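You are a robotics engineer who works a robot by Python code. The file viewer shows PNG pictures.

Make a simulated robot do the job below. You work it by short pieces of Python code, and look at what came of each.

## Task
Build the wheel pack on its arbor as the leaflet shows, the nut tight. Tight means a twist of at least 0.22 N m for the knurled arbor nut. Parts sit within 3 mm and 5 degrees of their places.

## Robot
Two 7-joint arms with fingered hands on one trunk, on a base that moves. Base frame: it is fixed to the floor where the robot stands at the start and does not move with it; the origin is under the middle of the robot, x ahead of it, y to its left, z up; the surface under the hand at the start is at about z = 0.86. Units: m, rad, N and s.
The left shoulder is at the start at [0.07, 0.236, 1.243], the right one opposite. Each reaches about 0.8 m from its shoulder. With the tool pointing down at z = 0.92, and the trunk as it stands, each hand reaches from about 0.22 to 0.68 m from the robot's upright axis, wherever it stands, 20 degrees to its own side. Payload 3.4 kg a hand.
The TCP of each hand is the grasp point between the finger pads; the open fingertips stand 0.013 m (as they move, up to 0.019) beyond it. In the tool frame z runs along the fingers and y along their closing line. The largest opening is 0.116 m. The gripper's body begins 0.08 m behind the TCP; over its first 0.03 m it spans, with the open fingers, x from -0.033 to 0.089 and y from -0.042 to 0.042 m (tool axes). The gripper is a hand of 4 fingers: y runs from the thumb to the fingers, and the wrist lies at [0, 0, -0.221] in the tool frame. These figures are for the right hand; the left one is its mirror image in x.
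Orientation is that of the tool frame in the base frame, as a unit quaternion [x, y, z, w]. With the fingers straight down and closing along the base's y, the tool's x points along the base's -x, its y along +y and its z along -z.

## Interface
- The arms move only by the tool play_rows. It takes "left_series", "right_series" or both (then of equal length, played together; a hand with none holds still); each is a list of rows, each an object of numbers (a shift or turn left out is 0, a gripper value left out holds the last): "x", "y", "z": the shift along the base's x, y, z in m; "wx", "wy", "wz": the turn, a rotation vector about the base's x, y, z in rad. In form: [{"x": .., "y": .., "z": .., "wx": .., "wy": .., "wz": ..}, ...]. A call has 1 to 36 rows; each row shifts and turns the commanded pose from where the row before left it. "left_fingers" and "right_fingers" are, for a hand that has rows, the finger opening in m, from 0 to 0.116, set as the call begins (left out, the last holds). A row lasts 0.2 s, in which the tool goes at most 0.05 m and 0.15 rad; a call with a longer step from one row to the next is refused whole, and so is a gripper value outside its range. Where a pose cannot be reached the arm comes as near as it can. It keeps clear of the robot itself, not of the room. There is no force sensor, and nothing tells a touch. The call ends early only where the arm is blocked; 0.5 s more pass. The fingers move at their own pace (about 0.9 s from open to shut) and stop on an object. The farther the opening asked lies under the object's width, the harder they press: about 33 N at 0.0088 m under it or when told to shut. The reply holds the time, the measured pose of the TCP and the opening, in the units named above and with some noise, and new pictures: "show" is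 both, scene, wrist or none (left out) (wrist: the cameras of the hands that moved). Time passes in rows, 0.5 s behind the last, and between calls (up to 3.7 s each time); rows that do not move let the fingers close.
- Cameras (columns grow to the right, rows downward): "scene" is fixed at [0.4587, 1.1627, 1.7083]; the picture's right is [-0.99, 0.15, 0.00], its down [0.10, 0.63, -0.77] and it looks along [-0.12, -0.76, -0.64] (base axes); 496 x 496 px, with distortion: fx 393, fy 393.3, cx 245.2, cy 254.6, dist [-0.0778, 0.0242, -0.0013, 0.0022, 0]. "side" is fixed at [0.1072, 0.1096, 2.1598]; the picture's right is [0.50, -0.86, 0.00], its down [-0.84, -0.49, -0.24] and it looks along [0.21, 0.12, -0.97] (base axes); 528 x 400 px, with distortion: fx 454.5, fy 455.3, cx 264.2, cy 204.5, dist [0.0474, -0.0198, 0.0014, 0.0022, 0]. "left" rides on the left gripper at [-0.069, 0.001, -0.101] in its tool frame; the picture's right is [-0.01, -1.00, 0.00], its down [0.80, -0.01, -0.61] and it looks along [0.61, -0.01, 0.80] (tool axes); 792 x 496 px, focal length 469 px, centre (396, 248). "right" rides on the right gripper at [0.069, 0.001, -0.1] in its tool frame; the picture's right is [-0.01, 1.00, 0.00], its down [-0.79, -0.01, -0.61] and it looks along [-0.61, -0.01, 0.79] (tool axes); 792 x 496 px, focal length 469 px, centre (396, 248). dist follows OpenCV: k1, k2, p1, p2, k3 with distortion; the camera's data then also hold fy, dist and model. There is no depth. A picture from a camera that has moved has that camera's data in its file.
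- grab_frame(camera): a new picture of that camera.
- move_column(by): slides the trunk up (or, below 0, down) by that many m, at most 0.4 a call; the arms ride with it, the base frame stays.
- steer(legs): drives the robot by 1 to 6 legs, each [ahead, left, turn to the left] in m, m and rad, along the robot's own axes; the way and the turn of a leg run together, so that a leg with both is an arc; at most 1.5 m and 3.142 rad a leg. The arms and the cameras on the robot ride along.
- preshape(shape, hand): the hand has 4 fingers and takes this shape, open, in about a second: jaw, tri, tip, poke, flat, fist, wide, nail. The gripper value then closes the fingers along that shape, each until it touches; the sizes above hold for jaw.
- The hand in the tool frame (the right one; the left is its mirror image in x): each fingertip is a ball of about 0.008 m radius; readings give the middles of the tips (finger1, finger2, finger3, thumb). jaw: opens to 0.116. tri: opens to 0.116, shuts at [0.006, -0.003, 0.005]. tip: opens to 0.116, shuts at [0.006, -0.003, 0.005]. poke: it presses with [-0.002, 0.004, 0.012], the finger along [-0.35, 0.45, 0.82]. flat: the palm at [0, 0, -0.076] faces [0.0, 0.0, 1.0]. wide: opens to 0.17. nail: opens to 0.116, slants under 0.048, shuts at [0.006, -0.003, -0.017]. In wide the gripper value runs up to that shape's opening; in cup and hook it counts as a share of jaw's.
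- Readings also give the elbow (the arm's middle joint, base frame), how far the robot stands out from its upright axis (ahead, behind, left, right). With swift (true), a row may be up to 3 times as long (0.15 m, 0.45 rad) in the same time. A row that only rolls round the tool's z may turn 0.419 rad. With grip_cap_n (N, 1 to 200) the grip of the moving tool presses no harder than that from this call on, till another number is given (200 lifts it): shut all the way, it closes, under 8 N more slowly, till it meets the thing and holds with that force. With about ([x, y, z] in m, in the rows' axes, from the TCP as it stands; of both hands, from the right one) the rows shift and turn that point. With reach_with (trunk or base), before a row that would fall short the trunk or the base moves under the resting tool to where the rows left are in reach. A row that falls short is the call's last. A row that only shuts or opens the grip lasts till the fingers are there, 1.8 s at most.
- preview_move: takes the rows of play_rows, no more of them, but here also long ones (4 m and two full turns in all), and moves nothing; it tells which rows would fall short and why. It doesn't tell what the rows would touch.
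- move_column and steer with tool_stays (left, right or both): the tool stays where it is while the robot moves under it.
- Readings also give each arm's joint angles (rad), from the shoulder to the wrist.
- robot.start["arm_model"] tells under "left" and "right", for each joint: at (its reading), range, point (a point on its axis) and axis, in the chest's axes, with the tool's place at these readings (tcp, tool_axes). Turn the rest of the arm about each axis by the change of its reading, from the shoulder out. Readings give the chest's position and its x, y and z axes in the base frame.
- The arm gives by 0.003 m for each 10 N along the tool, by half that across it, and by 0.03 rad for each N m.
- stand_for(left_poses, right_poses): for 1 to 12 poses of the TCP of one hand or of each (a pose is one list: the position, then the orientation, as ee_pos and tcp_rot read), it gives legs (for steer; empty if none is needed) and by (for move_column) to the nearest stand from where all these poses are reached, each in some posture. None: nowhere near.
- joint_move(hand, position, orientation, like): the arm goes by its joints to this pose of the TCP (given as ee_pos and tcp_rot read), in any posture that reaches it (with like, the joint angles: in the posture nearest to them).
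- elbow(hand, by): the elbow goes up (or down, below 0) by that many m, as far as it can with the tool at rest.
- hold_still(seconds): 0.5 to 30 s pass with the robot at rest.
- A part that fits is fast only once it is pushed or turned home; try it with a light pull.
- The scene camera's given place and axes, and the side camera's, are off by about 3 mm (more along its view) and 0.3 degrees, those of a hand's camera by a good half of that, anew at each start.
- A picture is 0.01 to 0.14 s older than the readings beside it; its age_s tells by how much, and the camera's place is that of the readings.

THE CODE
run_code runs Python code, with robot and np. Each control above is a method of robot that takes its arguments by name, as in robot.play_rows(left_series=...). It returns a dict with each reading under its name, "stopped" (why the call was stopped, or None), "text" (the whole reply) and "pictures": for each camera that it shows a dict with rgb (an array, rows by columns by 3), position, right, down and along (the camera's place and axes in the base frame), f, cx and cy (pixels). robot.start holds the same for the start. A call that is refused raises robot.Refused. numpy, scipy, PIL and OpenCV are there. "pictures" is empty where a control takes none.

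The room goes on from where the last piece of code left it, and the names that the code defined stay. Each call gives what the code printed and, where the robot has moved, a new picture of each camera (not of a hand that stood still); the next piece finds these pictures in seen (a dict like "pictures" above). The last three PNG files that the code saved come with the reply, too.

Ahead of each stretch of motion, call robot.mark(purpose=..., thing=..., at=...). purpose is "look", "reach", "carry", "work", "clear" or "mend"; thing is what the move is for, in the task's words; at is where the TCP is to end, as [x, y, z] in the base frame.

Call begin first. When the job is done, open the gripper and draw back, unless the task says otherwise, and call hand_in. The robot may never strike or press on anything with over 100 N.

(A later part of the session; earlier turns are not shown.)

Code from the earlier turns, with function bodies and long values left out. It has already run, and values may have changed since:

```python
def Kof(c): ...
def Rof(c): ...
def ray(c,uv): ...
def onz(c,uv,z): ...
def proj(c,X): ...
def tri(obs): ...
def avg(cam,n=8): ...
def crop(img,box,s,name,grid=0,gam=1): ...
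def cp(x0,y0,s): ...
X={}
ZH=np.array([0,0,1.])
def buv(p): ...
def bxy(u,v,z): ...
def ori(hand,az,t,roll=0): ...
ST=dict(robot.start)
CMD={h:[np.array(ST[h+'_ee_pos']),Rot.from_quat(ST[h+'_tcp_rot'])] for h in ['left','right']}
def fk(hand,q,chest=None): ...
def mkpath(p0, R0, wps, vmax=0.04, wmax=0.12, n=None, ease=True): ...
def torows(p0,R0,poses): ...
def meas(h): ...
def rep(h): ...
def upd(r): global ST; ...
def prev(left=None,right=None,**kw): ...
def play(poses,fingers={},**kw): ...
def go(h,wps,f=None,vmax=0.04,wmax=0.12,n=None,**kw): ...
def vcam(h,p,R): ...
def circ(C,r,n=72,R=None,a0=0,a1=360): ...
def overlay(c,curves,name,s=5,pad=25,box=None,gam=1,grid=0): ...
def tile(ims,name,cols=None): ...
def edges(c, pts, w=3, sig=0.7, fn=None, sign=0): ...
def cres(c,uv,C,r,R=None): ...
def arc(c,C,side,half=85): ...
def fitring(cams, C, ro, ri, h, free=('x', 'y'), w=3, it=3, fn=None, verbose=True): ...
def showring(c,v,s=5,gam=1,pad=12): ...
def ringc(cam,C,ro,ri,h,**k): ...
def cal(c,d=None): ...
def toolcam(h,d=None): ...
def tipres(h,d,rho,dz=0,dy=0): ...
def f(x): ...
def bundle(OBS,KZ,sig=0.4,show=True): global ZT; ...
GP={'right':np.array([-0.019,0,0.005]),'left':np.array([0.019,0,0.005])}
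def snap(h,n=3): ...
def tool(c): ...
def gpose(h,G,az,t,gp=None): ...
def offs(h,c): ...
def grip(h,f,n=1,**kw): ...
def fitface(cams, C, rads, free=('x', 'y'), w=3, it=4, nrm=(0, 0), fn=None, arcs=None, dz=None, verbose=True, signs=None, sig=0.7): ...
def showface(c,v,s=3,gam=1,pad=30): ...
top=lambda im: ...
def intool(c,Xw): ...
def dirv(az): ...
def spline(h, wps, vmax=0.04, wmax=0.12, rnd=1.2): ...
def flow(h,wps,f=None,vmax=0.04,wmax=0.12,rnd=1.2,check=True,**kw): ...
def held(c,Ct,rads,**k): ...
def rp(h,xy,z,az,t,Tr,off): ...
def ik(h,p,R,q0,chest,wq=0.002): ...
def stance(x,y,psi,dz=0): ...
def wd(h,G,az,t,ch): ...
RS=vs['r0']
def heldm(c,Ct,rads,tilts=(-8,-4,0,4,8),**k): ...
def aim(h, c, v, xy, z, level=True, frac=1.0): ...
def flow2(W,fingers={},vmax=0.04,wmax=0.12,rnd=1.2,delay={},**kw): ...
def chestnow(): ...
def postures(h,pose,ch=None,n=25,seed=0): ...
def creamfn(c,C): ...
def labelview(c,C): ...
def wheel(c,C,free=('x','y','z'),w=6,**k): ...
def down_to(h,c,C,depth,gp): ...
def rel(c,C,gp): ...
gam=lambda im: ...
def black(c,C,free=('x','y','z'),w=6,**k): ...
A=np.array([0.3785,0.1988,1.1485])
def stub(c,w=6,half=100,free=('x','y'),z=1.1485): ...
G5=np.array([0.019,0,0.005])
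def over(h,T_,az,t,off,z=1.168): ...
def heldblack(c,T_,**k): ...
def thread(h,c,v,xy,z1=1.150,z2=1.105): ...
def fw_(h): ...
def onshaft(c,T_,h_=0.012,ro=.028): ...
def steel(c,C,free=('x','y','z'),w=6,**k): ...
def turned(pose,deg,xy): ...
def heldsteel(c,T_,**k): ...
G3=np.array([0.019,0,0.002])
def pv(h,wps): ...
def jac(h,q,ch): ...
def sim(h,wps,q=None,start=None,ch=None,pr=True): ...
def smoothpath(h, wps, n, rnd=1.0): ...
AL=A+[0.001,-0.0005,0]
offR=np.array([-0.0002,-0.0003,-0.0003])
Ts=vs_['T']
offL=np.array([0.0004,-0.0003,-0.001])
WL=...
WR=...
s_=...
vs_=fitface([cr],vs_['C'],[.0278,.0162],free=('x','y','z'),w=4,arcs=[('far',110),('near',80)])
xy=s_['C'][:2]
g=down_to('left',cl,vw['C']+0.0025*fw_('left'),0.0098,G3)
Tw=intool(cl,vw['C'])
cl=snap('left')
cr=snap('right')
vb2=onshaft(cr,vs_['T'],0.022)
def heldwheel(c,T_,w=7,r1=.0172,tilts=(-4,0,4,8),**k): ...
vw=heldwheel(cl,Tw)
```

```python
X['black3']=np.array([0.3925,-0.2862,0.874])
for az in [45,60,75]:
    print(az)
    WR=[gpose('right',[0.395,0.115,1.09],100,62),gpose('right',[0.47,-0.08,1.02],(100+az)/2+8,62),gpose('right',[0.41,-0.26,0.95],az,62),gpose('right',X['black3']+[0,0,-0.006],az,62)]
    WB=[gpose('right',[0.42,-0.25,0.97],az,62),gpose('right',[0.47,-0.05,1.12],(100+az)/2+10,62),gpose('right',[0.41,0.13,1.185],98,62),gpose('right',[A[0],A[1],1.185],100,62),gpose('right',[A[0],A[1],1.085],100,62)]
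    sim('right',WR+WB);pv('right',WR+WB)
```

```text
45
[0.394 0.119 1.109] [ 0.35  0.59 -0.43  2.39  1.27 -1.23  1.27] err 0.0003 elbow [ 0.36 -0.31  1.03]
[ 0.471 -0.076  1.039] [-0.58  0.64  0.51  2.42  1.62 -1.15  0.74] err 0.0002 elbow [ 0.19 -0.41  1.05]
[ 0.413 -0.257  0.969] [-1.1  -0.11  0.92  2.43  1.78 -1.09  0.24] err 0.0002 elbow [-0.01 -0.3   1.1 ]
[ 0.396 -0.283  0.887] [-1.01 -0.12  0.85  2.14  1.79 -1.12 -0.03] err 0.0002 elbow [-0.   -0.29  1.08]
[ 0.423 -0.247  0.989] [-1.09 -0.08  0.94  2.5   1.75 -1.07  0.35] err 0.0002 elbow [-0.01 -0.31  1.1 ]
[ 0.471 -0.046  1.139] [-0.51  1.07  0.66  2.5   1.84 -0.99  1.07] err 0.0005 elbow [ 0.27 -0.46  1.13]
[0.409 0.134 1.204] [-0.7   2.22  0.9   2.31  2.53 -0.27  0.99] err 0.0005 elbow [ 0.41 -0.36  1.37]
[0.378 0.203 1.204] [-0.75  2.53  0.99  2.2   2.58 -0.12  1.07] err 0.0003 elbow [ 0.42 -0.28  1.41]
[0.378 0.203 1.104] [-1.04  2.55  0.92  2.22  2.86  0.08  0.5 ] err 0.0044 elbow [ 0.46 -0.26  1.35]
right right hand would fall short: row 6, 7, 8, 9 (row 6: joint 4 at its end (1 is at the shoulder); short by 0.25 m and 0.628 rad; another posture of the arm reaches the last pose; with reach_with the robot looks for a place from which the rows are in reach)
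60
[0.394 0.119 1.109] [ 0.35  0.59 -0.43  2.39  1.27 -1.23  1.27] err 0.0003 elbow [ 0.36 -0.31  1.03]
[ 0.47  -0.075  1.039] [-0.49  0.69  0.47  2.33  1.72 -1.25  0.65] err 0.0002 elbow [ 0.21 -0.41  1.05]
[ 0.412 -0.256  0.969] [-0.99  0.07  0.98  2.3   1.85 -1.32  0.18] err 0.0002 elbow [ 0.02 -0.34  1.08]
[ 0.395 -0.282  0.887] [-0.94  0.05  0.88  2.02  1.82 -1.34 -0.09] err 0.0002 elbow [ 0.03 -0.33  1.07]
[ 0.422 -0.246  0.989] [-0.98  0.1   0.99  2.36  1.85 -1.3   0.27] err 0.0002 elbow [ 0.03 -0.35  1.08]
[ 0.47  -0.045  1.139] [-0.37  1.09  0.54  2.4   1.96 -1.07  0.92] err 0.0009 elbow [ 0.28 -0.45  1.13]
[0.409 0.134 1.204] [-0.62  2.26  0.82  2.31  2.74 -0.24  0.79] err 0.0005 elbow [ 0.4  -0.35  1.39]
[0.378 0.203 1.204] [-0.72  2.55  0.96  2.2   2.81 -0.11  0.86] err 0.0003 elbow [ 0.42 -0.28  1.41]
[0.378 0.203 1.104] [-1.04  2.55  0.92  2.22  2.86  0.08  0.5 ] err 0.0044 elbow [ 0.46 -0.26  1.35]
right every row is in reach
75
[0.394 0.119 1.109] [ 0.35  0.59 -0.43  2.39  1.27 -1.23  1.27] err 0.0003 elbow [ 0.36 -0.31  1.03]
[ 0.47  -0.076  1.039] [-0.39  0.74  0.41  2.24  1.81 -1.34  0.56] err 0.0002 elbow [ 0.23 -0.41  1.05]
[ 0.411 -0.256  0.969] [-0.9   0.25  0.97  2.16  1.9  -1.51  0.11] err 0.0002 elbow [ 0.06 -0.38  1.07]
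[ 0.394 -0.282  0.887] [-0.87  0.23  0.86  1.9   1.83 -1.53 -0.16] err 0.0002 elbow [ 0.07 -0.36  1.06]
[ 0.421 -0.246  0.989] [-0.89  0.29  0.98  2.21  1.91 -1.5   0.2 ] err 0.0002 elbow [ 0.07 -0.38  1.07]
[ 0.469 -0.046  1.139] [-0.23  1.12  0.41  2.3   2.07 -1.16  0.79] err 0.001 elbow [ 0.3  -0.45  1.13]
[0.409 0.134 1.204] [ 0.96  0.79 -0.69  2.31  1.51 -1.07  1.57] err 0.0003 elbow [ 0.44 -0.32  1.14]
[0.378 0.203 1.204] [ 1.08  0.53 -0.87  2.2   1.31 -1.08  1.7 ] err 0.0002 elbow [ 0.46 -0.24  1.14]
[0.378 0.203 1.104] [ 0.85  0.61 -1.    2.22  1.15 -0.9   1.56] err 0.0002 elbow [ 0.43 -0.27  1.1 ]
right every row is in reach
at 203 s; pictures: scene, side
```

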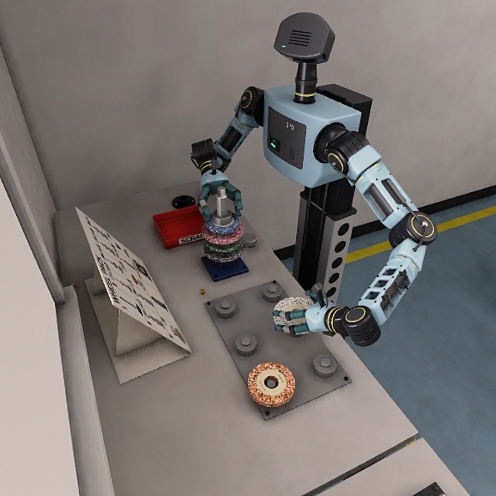

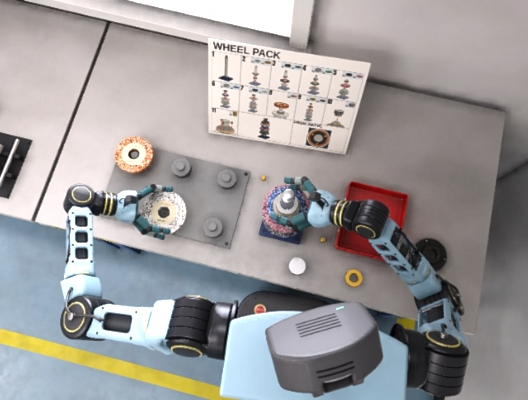

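```python
Tw=vw['T']
WR=[gpose('right',[0.397,0.11,1.085],100,62),gpose('right',[0.46,-0.07,1.01],95,62),gpose('right',[0.41,-0.26,0.95],80,62),rp('right',X['black3'],0.902,80,62,GP['right'],offR)]
WL=[aim('left',cl,vw,xy_,z) for xy_,z in [((0.235,0.46),1.03),((0.315,0.305),1.19),(AL,1.192),(AL,1.170)]]
sim('left',WL+[aim('left',cl,vw,AL,1.075)])
if pv('right',WR) and pv('left',WL+[aim('left',cl,vw,AL,1.075)]):
    robot.mark(purpose='carry',thing='white wheel (left hand); the right hand reaches for the black spacer',at=aim('left',cl,vw,AL,1.078)[0].tolist())
    play({'left':smoothpath('left',WL,25),'right':spline('right',WR,0.032,0.11,0.9)},{'right':0.078})
    cl=snap('left');offs('left',cl);cr=snap('right');offs('right',cr)
    vw=heldwheel(cl,Tw);rel(cl,vw['C'],G3);s_=stub(cl);vb=black(cr,X['black3'],w=8)
    tile([overlay(cl,vw['curves'](cl)+s_['curves'](cl)+[circ(A,RS)],None,3,pad=10),showface(cr,vb,4,pad=30,gam=0.6)],'a.png')
```

```text
[0.238 0.456 1.04 ] [-0.5   1.09  0.59  1.64  2.25 -1.66  0.04] err 0.0002 elbow [-0.1   0.44  1.13]
[0.318 0.301 1.2  ] [-0.36  1.38  0.64  2.16  2.45 -1.22  0.63] err 0.0002 elbow [-0.07  0.47  1.2 ]
[0.382 0.194 1.202] [-0.52  1.94  0.65  2.25  2.81 -0.65  0.47] err 0.0004 elbow [0.   0.48 1.33]
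[0.382 0.194 1.18 ] [-0.58  1.93  0.63  2.26  2.8  -0.62  0.42] err 0.0001 elbow [0.01 0.48 1.33]
[0.382 0.194 1.085] [-0.91  1.94  0.64  2.25  2.81 -0.47  0.13] err 0.0002 elbow [0.03 0.49 1.3 ]
right every row is in reach
left every row is in reach
left pos [0.3812 0.1939 1.1799] err mm [-1.  -0.6  0.1] rot err deg [-0.11 -0.07 -0.09] grip 0.1005 q [-0.67  1.88  0.75  2.27  2.7  -0.64  0.51] elbow [0.0034, 0.4861, 1.3139]
right pos [ 0.3924 -0.2798  0.9215] err mm [-1.1  1.7  0.1] rot err deg [ 0.07  0.24 -0.17] grip 0.0783 q [-0.9   0.3   0.91  1.96  1.9  -1.59 -0.1 ] elbow [0.074, -0.3861, 1.0684]
left true-cmd mm [-0.4 -2.3  0.4] deg [-0.09 -0.05  0.01]
right true-cmd mm [-0.6  0.3  0.2] deg [0.17 0.25 0.12]
held [0.3795 0.1942 1.1688] in tool [ 0.0115 -0.0008  0.0027] about tool y 2.4, other 0.2 res 0.23
part rel. to pinch: fwd 4.0  y -0.8  up 6.4 mm
[0.3792 0.1972 1.1485] tilt deg [0. 0.] {} res 0.44 60
[ 0.3954 -0.2903  0.8747] tilt deg [0. 0.] {} res 0.13 120
at 209 s; pictures: scene, right, left, side, a.png
```

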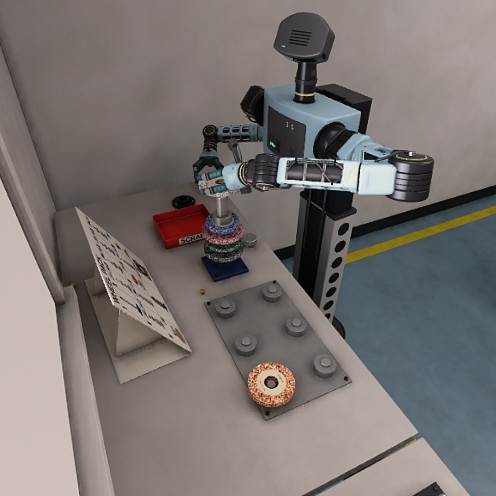

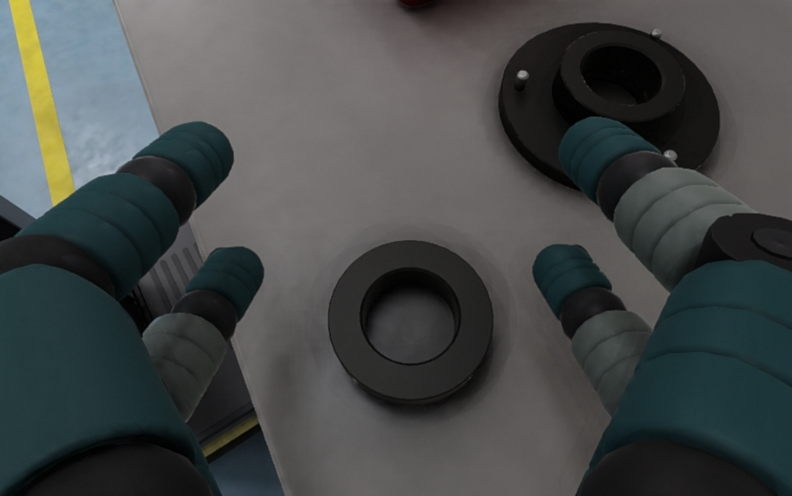

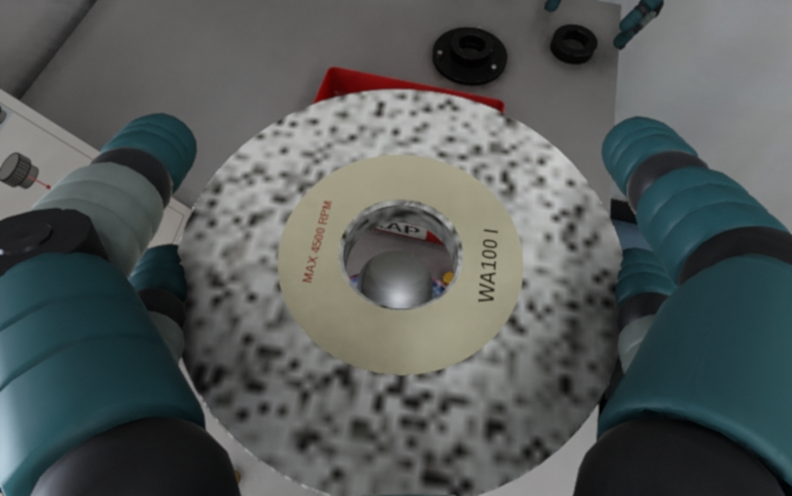

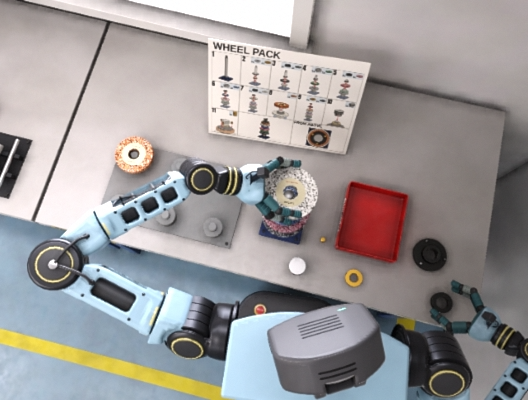

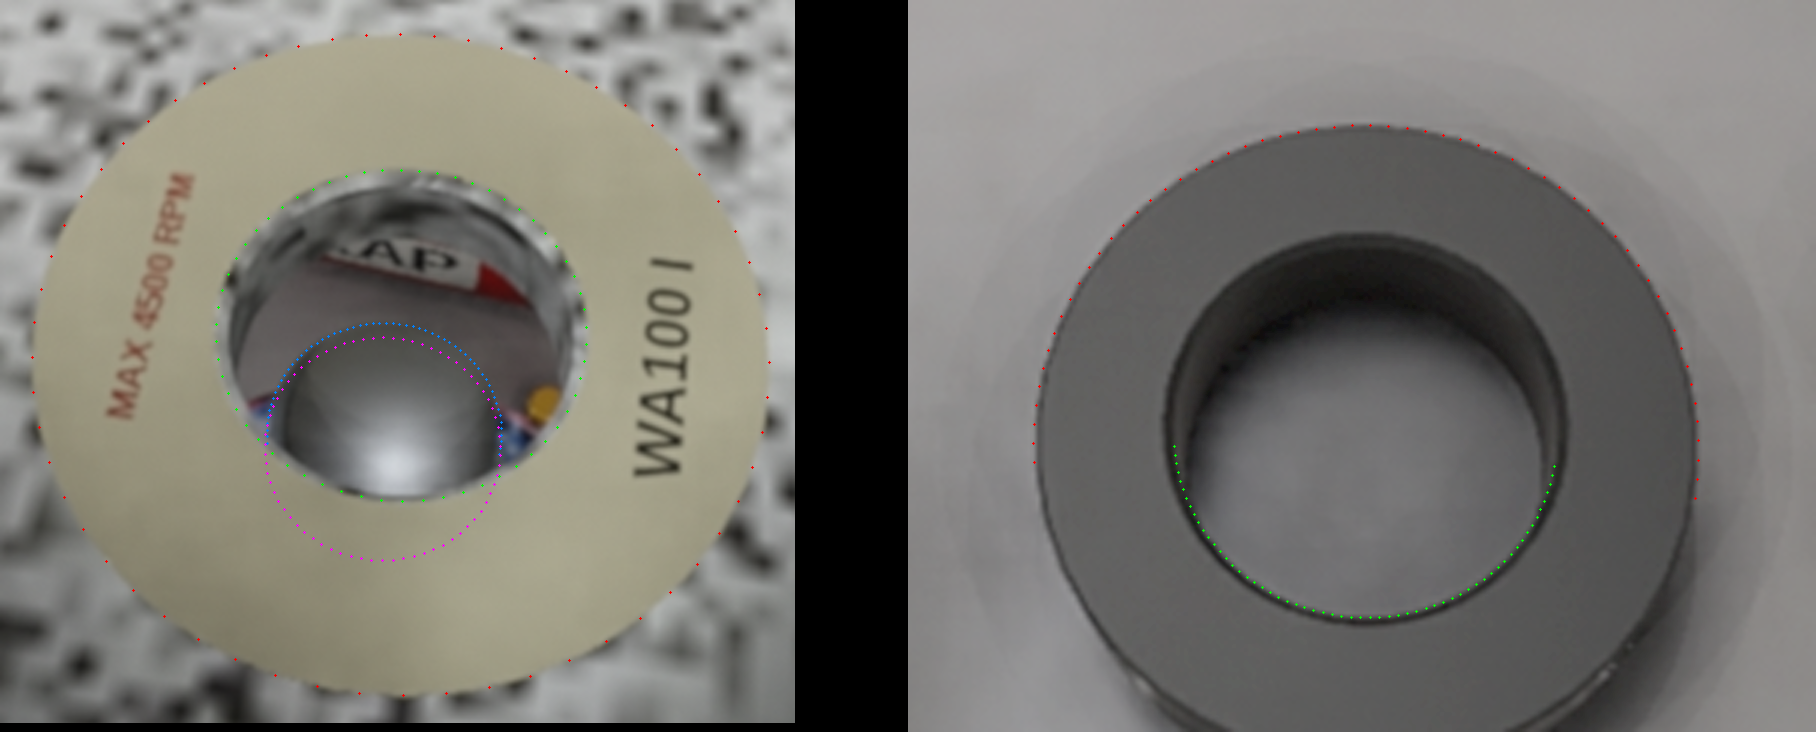

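```python
c_fb=cr
xy=s_['C'][:2]
play({'left':mkpath(*CMD['left'],[aim('left',cl,vw,xy,1.164),aim('left',cl,vw,xy,1.147)],vmax=0.008,wmax=0.03),'right':mkpath(*CMD['right'],[down_to('right',cr,vb['C'],0.0062,GP['right'])],vmax=0.01)})
cl=snap('left');cr=snap('right')
vw=heldwheel(cl,vw['T']);rel(cl,vw['C'],G3);s_=stub(cl);xy=s_['C'][:2]
vb=black(cr,vb['C']);rel(cr,vb['C'],GP['right'])
assert np.linalg.norm(xy-vw['C'][:2])<0.003 and vw['res']<0.35 and s_['res']<0.5
g=down_to('right',cr,vb['C']+0.0005*fw_('right'),0.0062,GP['right']);assert np.linalg.norm(g[0]-CMD['right'][0])<0.003
play({'left':thread('left',cl,vw,xy,1.143,1.105),'right':[g]},{'right':0.036})
cl=snap('left');vw2=heldwheel(cl,vw['T'],arcs=[('near',130),('near',70)],tilts=(0,))
cr=snap('right');vb=black(cr,vb['C']);rel(cr,vb['C'],GP['right']);Tb=intool(cr,vb['C']);print(np.array(ST['right_fingertips']))
assert np.linalg.norm(vw2['T']-vw['T'])<0.003
play({'left':mkpath(*CMD['left'],[(CMD['left'][0]+[0,0,1.0780-vw2['z']],None)],vmax=0.009),'right':[tuple(CMD['right'])]+mkpath(*CMD['right'],[(CMD['right'][0]+[0,0,0.03],None)],vmax=0.009)})
cl=snap('left');v1_=heldwheel(cl,vw2['T'],arcs=[('near',120),('near',70)],tilts=(0,))
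cr=snap('right');vb=heldblack(cr,Tb);rel(cr,vb['C'],GP['right'])
robot.mark(purpose='clear',thing='white wheel',at=(CMD['left'][0]-0.09*dirv(-60)+[0,0,0.02]).tolist())
grip('left',0.15,n=3)
cl=snap('left');v2_=heldwheel(cl,v1_['T'],arcs=[('near',120),('near',70)],tilts=(0,))
```

```text
left pos [0.3816 0.197  1.1583] err mm [ 0.  -0.9  0.2] rot err deg [-0.01  0.15 -0.23] grip 0.1005 q [-0.76  1.85  0.74  2.27  2.72 -0.6   0.39] elbow [0.004, 0.4885, 1.2964]
right pos [ 0.3962 -0.2861  0.8884] err mm [-0.7  0.1  1. ] rot err deg [ 0.03  0.2  -0.1 ] grip 0.0783 q [-0.85  0.31  0.85  1.84  1.86 -1.58 -0.19] elbow [0.0856, -0.3838, 1.0634]
held [0.3802 0.1983 1.1462] in tool [ 0.0116 -0.0008  0.0027] about tool y 0.2, other 0.2 res 0.24
part rel. to pinch: fwd 3.8  y -0.8  up 6.4 mm
[0.3801 0.1986 1.1485] tilt deg [0. 0.] {} res 0.24 60
[ 0.3964 -0.2908  0.8741] tilt deg [0. 0.] {} res 0.02 120
part rel. to pinch: fwd 0.1  y -0.6  up 5.8 mm
left pos [0.3803 0.1978 1.1178] err mm [-1.  -0.4  0.9] rot err deg [-0.06  0.32 -0.12] grip 0.1005 q [-0.89  1.86  0.73  2.27  2.74 -0.54  0.24] elbow [0.0058, 0.4887, 1.2854]
right pos [ 0.3957 -0.2859  0.888 ] err mm [-0.6 -0.4  1. ] rot err deg [ 0.07  0.15 -0.03] grip 0.0399 q [-0.85  0.31  0.85  1.84  1.86 -1.57 -0.19] elbow [0.0835, -0.3779, 1.0604]
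held [0.3803 0.198  1.1041] in tool [ 0.0114 -0.0008  0.0028] about tool y 0.1, other 0.0 res 0.24
[ 0.3966 -0.291   0.8746] tilt deg [0. 0.] {} res 0.06 120
part rel. to pinch: fwd -0.1  y 0.1  up 6.6 mm
[[ 0.0193  0.0252  0.0048]
 [-0.0188  0.0339  0.0059]
 [-0.0189 -0.0329  0.0056]
 [ 0.0193 -0.026   0.0048]]
left pos [0.3803 0.1977 1.0908] err mm [-1.  -0.5 -0. ] rot err deg [-0.06  0.32 -0.12] grip 0.1005 q [-0.99  1.87  0.74  2.25  2.76 -0.5   0.14] elbow [0.0135, 0.4934, 1.2783]
right pos [ 0.3977 -0.2837  0.918 ] err mm [1.4 1.8 1. ] rot err deg [0.08 0.29 0.05] grip 0.0394 q [-0.88  0.31  0.9   1.94  1.9  -1.59 -0.11] elbow [0.0733, -0.3843, 1.0707]
held [0.3799 0.1983 1.079 ] in tool [ 0.0114 -0.0008  0.0029] about tool y 0.3, other 0.1 res 0.24
held [ 0.3944 -0.2893  0.9044] in tool [-0.0137  0.0003  0.0017] about tool y 0.4, other 0.1 res 0.03
part rel. to pinch: fwd -0.4  y 0.3  up 6.3 mm
left pos [0.38   0.1998 1.0917] err mm [-1.3  1.6  0.9] rot err deg [-0.06  0.32 -0.12] grip 0.1492 q [-0.99  1.87  0.74  2.25  2.76 -0.51  0.14] elbow [0.0135, 0.4934, 1.2783]
[[-0.0193  0.0826 -0.0057]
 [ 0.0195  0.0826 -0.0061]
 [ 0.019  -0.0821 -0.0051]
 [-0.0189 -0.0834 -0.0059]]
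held [0.3803 0.1983 1.0774] in tool [ 0.0112 -0.0006  0.0036] about tool y 0.2, other -0.2 res 0.24
at 218 s; pictures: scene, right, left, side
```

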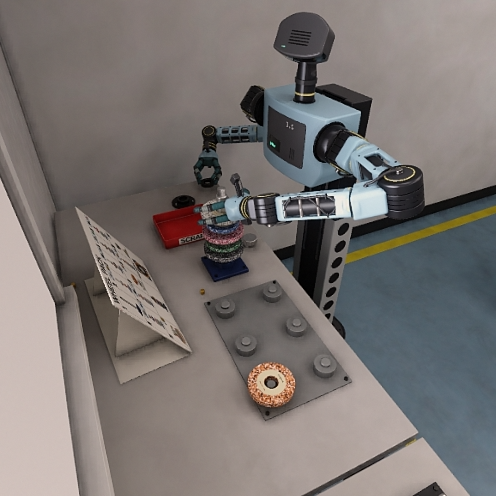

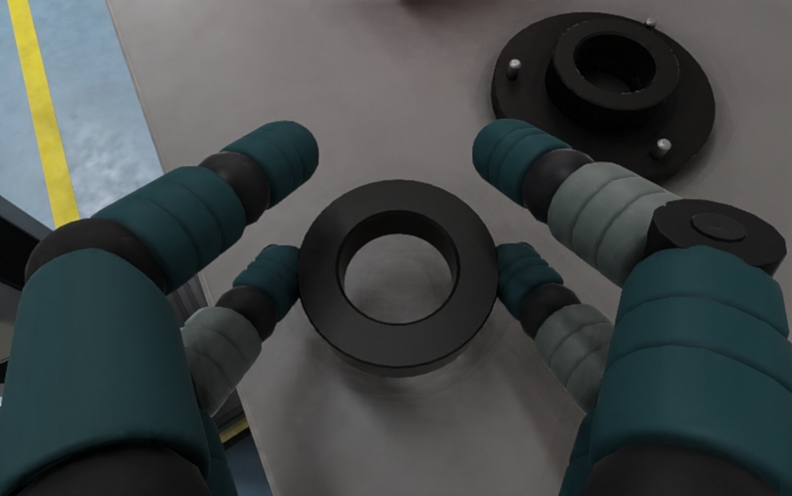

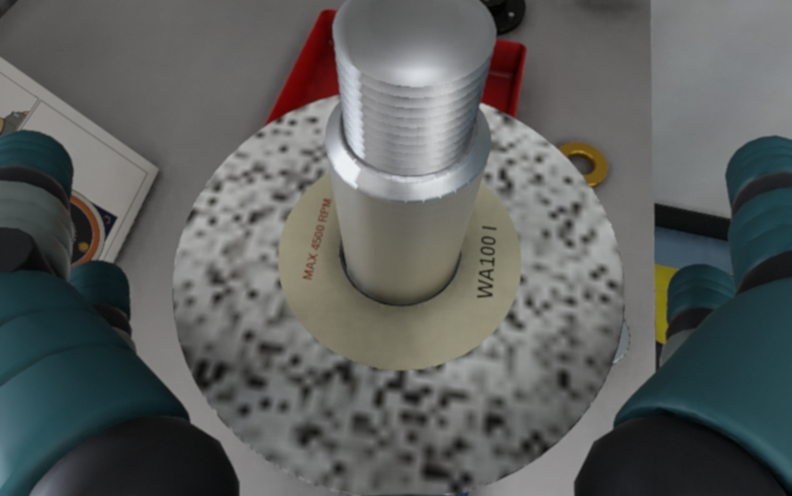

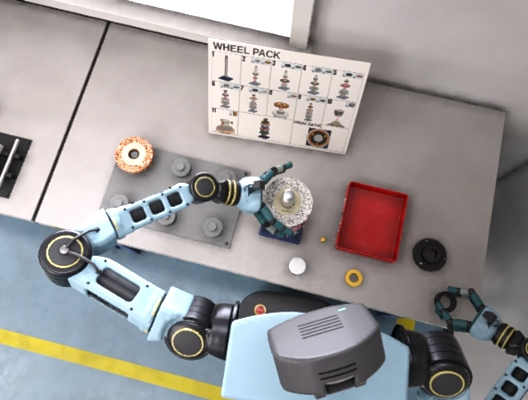

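```python
import inspect
for cam in ['scene','side']:
    c=robot.grab_frame(camera=cam)['pictures'][cam]
    crop(c,(0,0,600,600),2,cam+'.png')
cl=snap('left');cr=snap('right')
tile([cl['rgb'],cr['rgb']],'hands.png',1)
print(ST['text'])
print(A,AL,offL,offR,Tb,Tw)
```

```text
t: 217.7
left_ee_pos: [0.38, 0.1998, 1.0917]
left_tcp_rot: [0.42, 0.73, -0.273, 0.464]
left_grip_width: 0.1492
left_shape: wide
left_fingertips: [[-0.0193, 0.0826, -0.0057], [0.0195, 0.0826, -0.0061], [0.019, -0.0821, -0.0051], [-0.0189, -0.0834, -0.0059]]
left_joint angles: [-0.99, 1.866, 0.735, 2.248, 2.765, -0.51, 0.141]
left_elbow: [0.0135, 0.4934, 1.2783]
right_ee_pos: [0.3976, -0.2838, 0.9179]
right_tcp_rot: [0.657, 0.55, 0.393, -0.333]
right_grip_width: 0.0393
right_shape: jaw
right_fingertips: [[0.0193, 0.0252, 0.0048], [-0.0194, 0.0335, 0.0064], [-0.0191, -0.0326, 0.0065], [0.0193, -0.026, 0.0048]]
right_joint angles: [-0.883, 0.307, 0.904, 1.936, 1.897, -1.592, -0.11]
right_elbow: [0.0733, -0.3843, 1.0707]
left joints allow a turn about the tool's z of: [3.142, -2.967]
trunk travel left (down, up): [-0.75, 0.19]
robot x, y, heading: [0.0491, -0.031, 0.389]
stands out: [0.483, 0.263, 0.564, 0.595]
chest position: [0.0537, -0.0259, 1.243]
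chest axes: [[0.9244, 0.3813, -0.0008], [-0.3813, 0.9244, 0.0003], [0.0009, 0.0, 1.0]]
[0.3785 0.1988 1.1485] [0.3795 0.1983 1.1485] [ 0.0004 -0.0003 -0.001 ] [-0.0002 -0.0003 -0.0003] [-0.0133  0.0001  0.0018] [ 0.0117 -0.0009 -0.0005]
at 218 s; pictures: scene.png, side.png, hands.png
```

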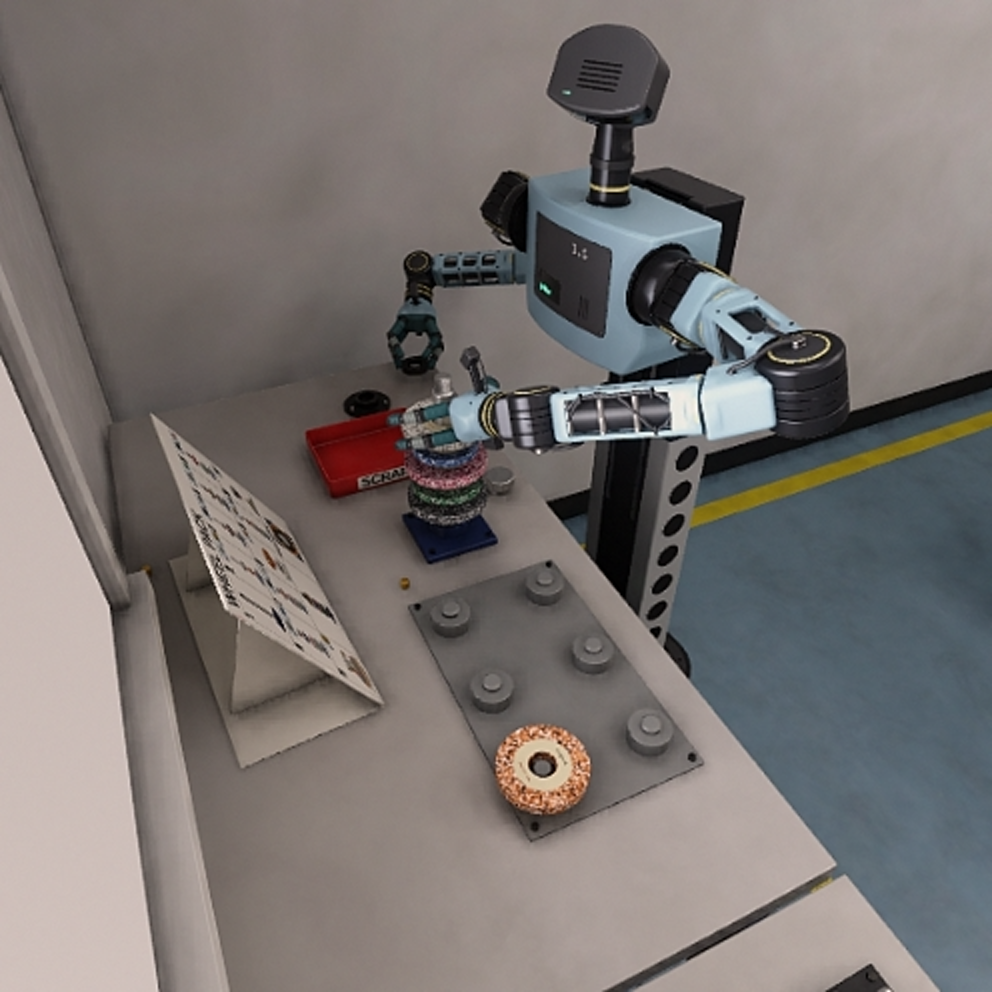

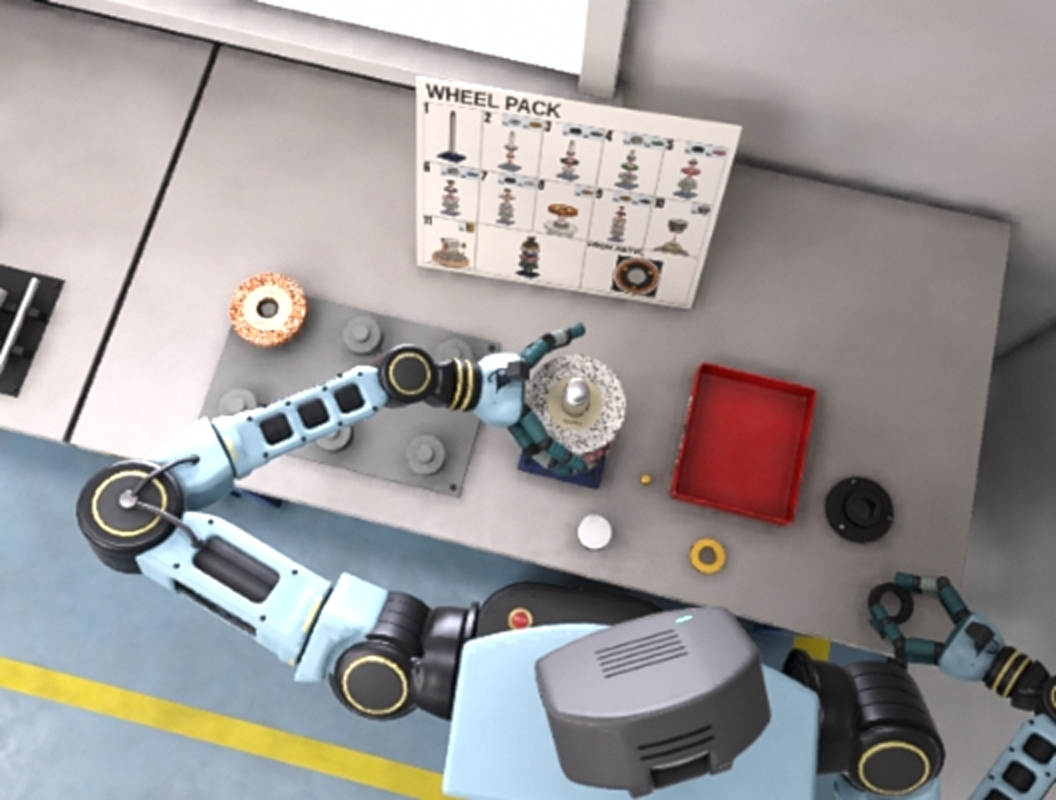

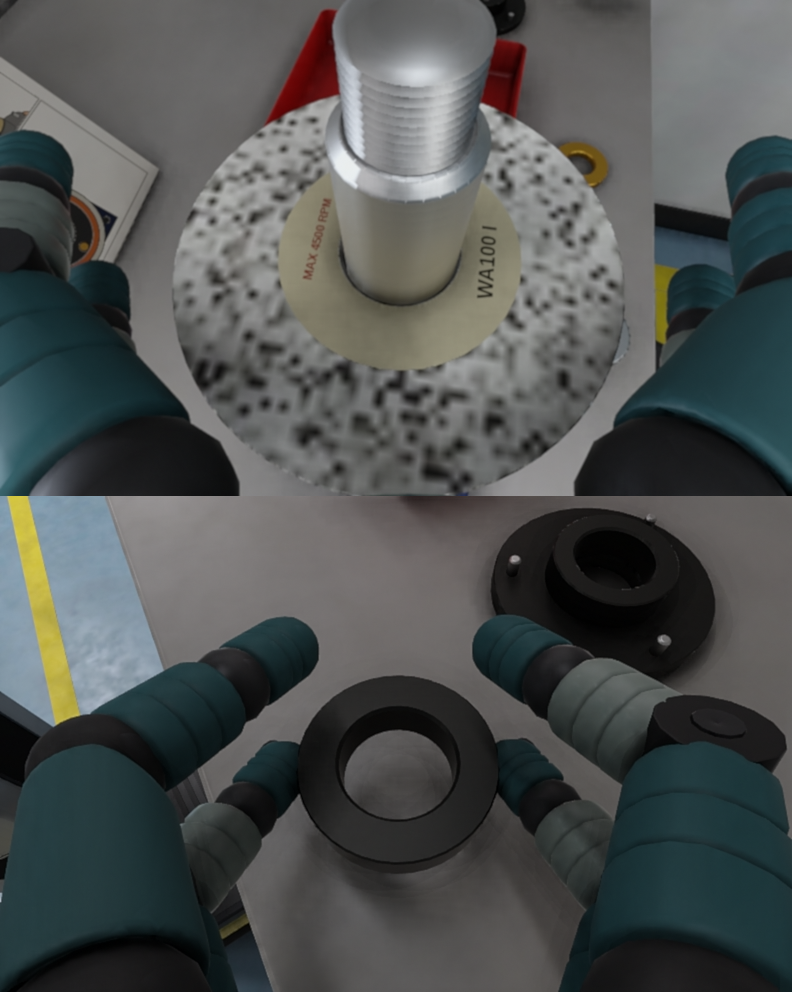

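```python
c_fb2=cr
Tb=vb['T'].copy()
O=X['orange']
WL=[gpose('left',[0.335,0.28,1.09],-60,61,G3),gpose('left',[0.325,0.48,1.03],-35,61,G5),gpose('left',[O[0]-0.012,O[1]-0.005,0.965],-5,61,G5),gpose('left',[O[0],O[1],0.935],-5,61,G5)]
WR=[rp('right',[0.42,-0.25],0.96,82,62,Tb,offR),rp('right',[0.47,-0.05],1.05,97,62,Tb,offR),rp('right',[0.42,0.12],1.18,100,62,Tb,offR)]+over('right',Tb,100,62,offR)
sim('left',WL);print();sim('right',WR+[rp('right',A,1.0915,100,62,Tb,offR)])
pv('left',WL);pv('right',WR+[rp('right',A,1.0915,100,62,Tb,offR)])
print(len(spline('left',WL)),len(spline('right',WR)))
```

```text
[0.339 0.274 1.108] [-0.76  1.52  0.68  2.2   2.45 -0.92  0.36] err 0.0004 elbow [-0.06  0.48  1.23]
[0.329 0.477 1.049] [-0.78  1.28  0.68  1.78  2.36 -1.03  0.24] err 0.0001 elbow [-0.1   0.45  1.18]
[0.315 0.664 0.984] [-0.44  1.37  0.18  1.27  2.64 -0.78  0.06] err 0.0005 elbow [-0.07  0.47  1.19]
[0.327 0.669 0.954] [-0.07  1.28 -0.15  1.15  2.56 -0.81  0.04] err 0.0012 elbow [-0.05  0.47  1.16]

[ 0.421 -0.245  0.973] [-0.86  0.37  0.92  2.13  1.92 -1.55  0.12] err 0.0002 elbow [ 0.09 -0.4   1.07]
[ 0.469 -0.045  1.063] [-0.26  0.86  0.28  2.27  1.82 -1.24  0.68] err 0.0005 elbow [ 0.27 -0.42  1.07]
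[0.419 0.125 1.193] [ 0.76  0.64 -0.5   2.28  1.48 -1.24  1.44] err 0.0003 elbow [ 0.43 -0.3   1.1 ]
[0.378 0.204 1.2  ] [ 0.93  0.39 -0.74  2.19  1.22 -1.24  1.64] err 0.0002 elbow [ 0.44 -0.22  1.1 ]
[0.378 0.204 1.181] [ 0.88  0.41 -0.76  2.21  1.19 -1.2   1.61] err 0.0002 elbow [ 0.44 -0.22  1.09]
[0.378 0.204 1.105] [ 0.69  0.49 -0.84  2.21  1.1  -1.05  1.48] err 0.0002 elbow [ 0.41 -0.26  1.06]
left every row is in reach
right every row is in reach
15 18
at 218 s; pictures: scene, side
```

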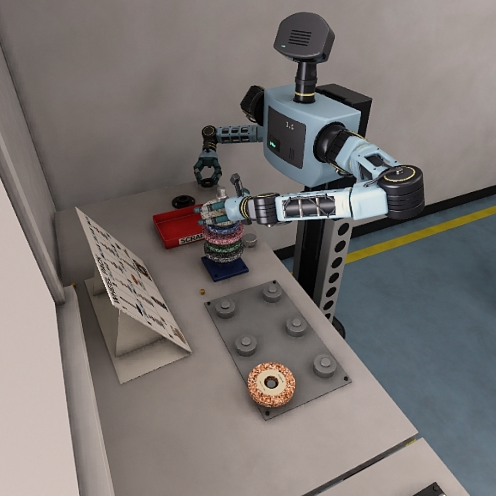

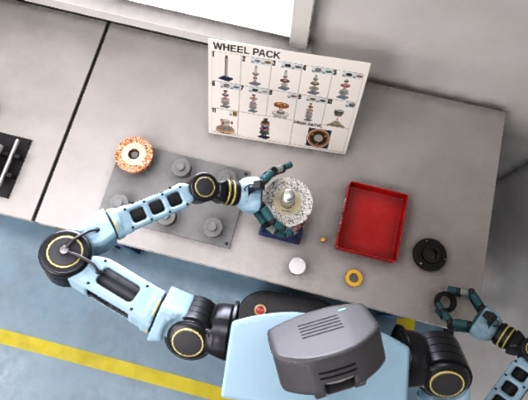

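```python
ok=pv('left',WL+[gpose('left',[O[0],O[1],0.893],-5,61,G5)])
if ok:
    robot.mark(purpose='carry',thing='black spacer to the arbor (left hand on to the orange wheel)',at=list(WR[-1][0]))
    flow2({'left':WL,'right':WR},{'left':None},delay={'right':0})
    cl=snap('left');cr=snap('right')
    offs('left',cl);offs('right',cr)
    vb=heldblack(cr,Tb);s_=stub(cr)
    vw=wheel(cl,O);rel(cl,vw['C'],G5)
    tile([showface(cr,vb),showface(cr,s_),showface(cl,vw)],'a.png')
```

```text
left every row is in reach
left pos [0.3257 0.6705 0.955 ] err mm [-0.9  1.1  1. ] rot err deg [-0.1   0.02 -0.25] grip 0.1493 q [-0.16  1.22  0.04  1.19  2.4  -0.83  0.12] elbow [-0.058, 0.4617, 1.1446]
right pos [0.3771 0.2051 1.1818] err mm [-0.5  1.2  0.6] rot err deg [ 0.12  0.   -0.07] grip 0.0392 q [ 0.88  0.44 -0.77  2.23  1.2  -1.18  1.63] elbow [0.4407, -0.2307, 1.0967]
left true-cmd mm [ 0.3 -1.9 -1.1] deg [-0.04  0.14 -0.01]
right true-cmd mm [-0.2  0.9  0.6] deg [ 0.1  -0.07 -0.03]
held [0.3786 0.2007 1.1675] in tool [-0.0146  0.0004  0.0029] about tool y 2.0, other 0.7 res 0.28
[0.3793 0.1995 1.1485] tilt deg [0. 0.] {} res 0.29 60
[0.3219 0.6691 0.9046] tilt deg [0. 0.] {} res 0.47 120
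part rel. to pinch: fwd -0.1  y 1.1  up -29.2 mm
at 223 s; pictures: scene, right, left, side
```

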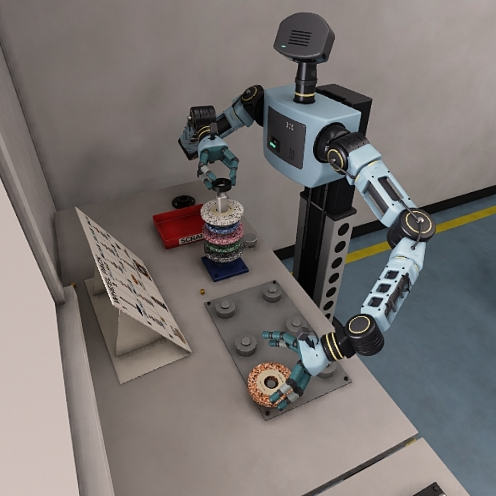

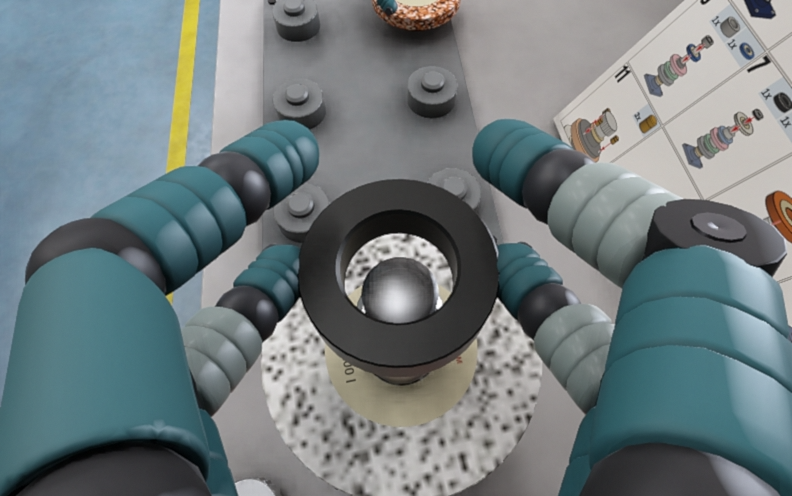

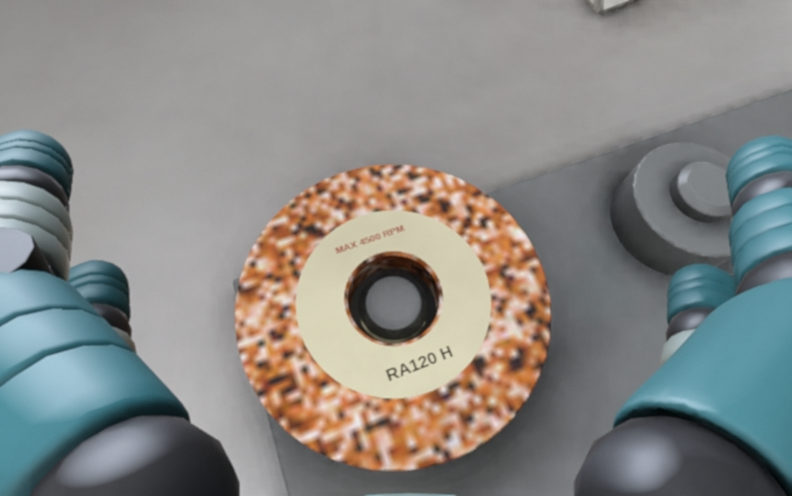

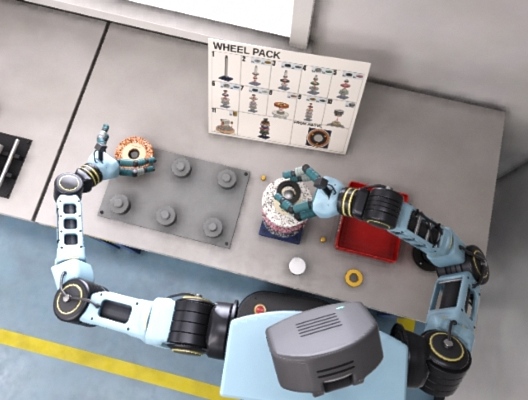

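View a.png

```text
The path a.png is not an absolute path, it should start with `/`. Maybe you meant /a.png?
```

```python
vb1=heldblack(c_fb2,Tb)
p,R=tool(cr)
vb2=fitface([cr],p+R.apply(Tb),[.028,.0162],w=3,arcs=[('far',100),('near',80)],fn=gam,free=('x','y','z','a','b'))
print(intool(cr,vb2['C']))
tile([showface(cr,vb,gam=.6),showface(cr,vb2,gam=.6),showface(cr,s_),showface(cl,vw)],'a.png',2)
```

```text
held [ 0.3943 -0.2894  0.9043] in tool [-0.0137  0.0003  0.0018] about tool y 0.5, other 0.1 res 0.20
[0.3786 0.2007 1.1676] tilt deg [1.8 1. ] {} res 0.31 120
[-0.0145  0.0004  0.0029]
at 223 s; pictures: a.png
```

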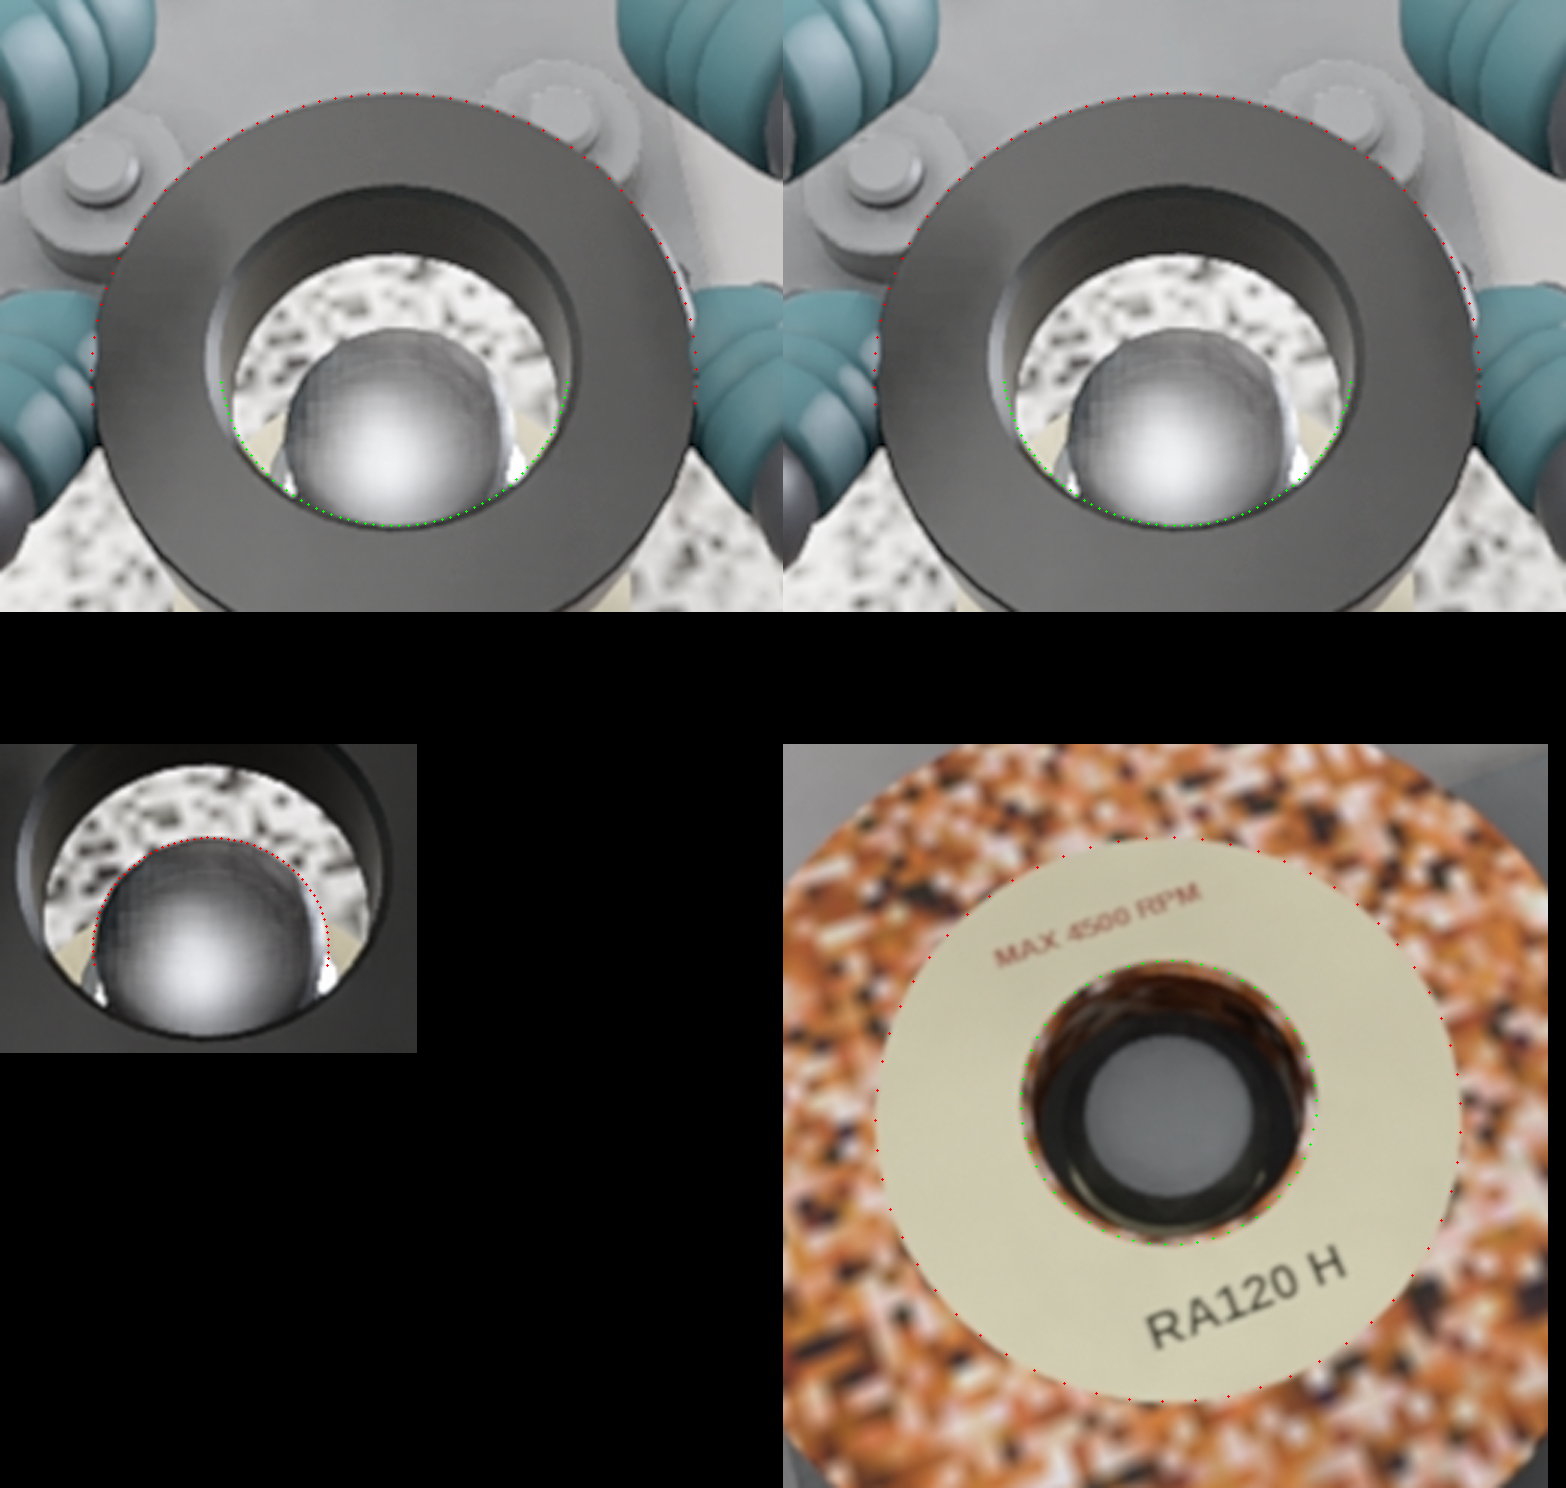

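```python
import linecache
ks=[k for k in linecache.cache if k.startswith('<')]
print(ks[-12:])
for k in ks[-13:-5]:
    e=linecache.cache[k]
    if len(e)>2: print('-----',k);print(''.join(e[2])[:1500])
```

```text
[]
at 223 s; pictures: none, as the robot has not moved
```

```python
fn=inspect.getsourcefile(sim) or sim.__code__.co_filename;print(fn,smoothpath.__code__.co_filename)
ks=[k for k in linecache.cache if not k.endswith('.py') or 'piece' in k or 'cell' in k]
print(ks[-10:])
```

```text
code67 code74
['code88', 'code89', 'code90', 'code91', 'code92', 'code93', 'code94', 'code95', 'code96', 'code97']
at 223 s; pictures: none, as the robot has not moved
```

```python
xy=s_['C'][:2]
play({'right':thread('right',cr,vb,xy,1.152,1.112),'left':mkpath(*CMD['left'],[down_to('left',cl,vw['C']+0.0023*fw_('left'),0.0105,G5)],vmax=0.01)},{'left':0.128})
cl=snap('left');cr=snap('right')
vw=wheel(cl,vw['C']);rel(cl,vw['C'],G5);vb2=onshaft(cr,vb['T'])
assert np.linalg.norm(vb2['T']-vb['T'])<0.004
gq=down_to('left',cl,vw['C']+0.0023*fw_('left'),0.0105,G5);assert np.linalg.norm(gq[0]-CMD['left'][0])<0.003
play({'right':mkpath(*CMD['right'],[(CMD['right'][0]+[0,0,1.0912-1.112],None)],vmax=0.007),'left':[gq]},{'left':0.086})
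cl=snap('left');vw=wheel(cl,vw['C']);rel(cl,vw['C'],G5);Tw=intool(cl,vw['C']);print(np.array(ST['left_fingertips']))
cr=snap('right');vb2=onshaft(cr,vb['T'])
```

```text
right pos [0.3771 0.2041 1.1246] err mm [-1.   1.  -0.9] rot err deg [-0.07  0.29 -0.03] grip 0.0391 q [ 0.77  0.49 -0.83  2.23  1.13 -1.11  1.55] elbow [0.4201, -0.247, 1.0762]
left pos [0.3269 0.6688 0.9155] err mm [-1.9 -1.5  1.2] rot err deg [-0.    0.02 -0.19] grip 0.1287 q [-0.02  1.1  -0.06  1.07  2.33 -0.87  0.05] elbow [-0.0423, 0.4555, 1.119]
[0.3223 0.6702 0.9041] tilt deg [0. 0.] {} res 0.45 120
part rel. to pinch: fwd -1.2  y 0.9  up 9.7 mm
on shaft [0.378  0.1987 1.1108] [-0.0146  0.0001  0.0022] 0.44
right pos [0.3786 0.2035 1.1059] err mm [0.5 0.4 1.2] rot err deg [-0.07  0.38 -0.17] grip 0.0391 q [ 0.72  0.51 -0.85  2.23  1.1  -1.07  1.51] elbow [0.4153, -0.2565, 1.0703]
left pos [0.3285 0.672  0.9137] err mm [-1.6  0.8  0.2] rot err deg [-0.1   0.02 -0.25] grip 0.0857 q [ 0.    1.1  -0.07  1.05  2.33 -0.88  0.04] elbow [-0.0371, 0.4551, 1.1168]
[0.3204 0.6709 0.9054] tilt deg [0. 0.] {} res 0.46 120
part rel. to pinch: fwd -3.4  y -0.4  up 10.9 mm
[[-0.0185  0.048   0.0045]
 [ 0.0194  0.0591  0.0019]
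 [ 0.0195 -0.0602  0.0025]
 [-0.0193 -0.0498  0.005 ]]
on shaft [0.3781 0.1999 1.0908] [-0.0152  0.0003  0.0036] 0.38
at 226 s; pictures: scene, right, left, side
```

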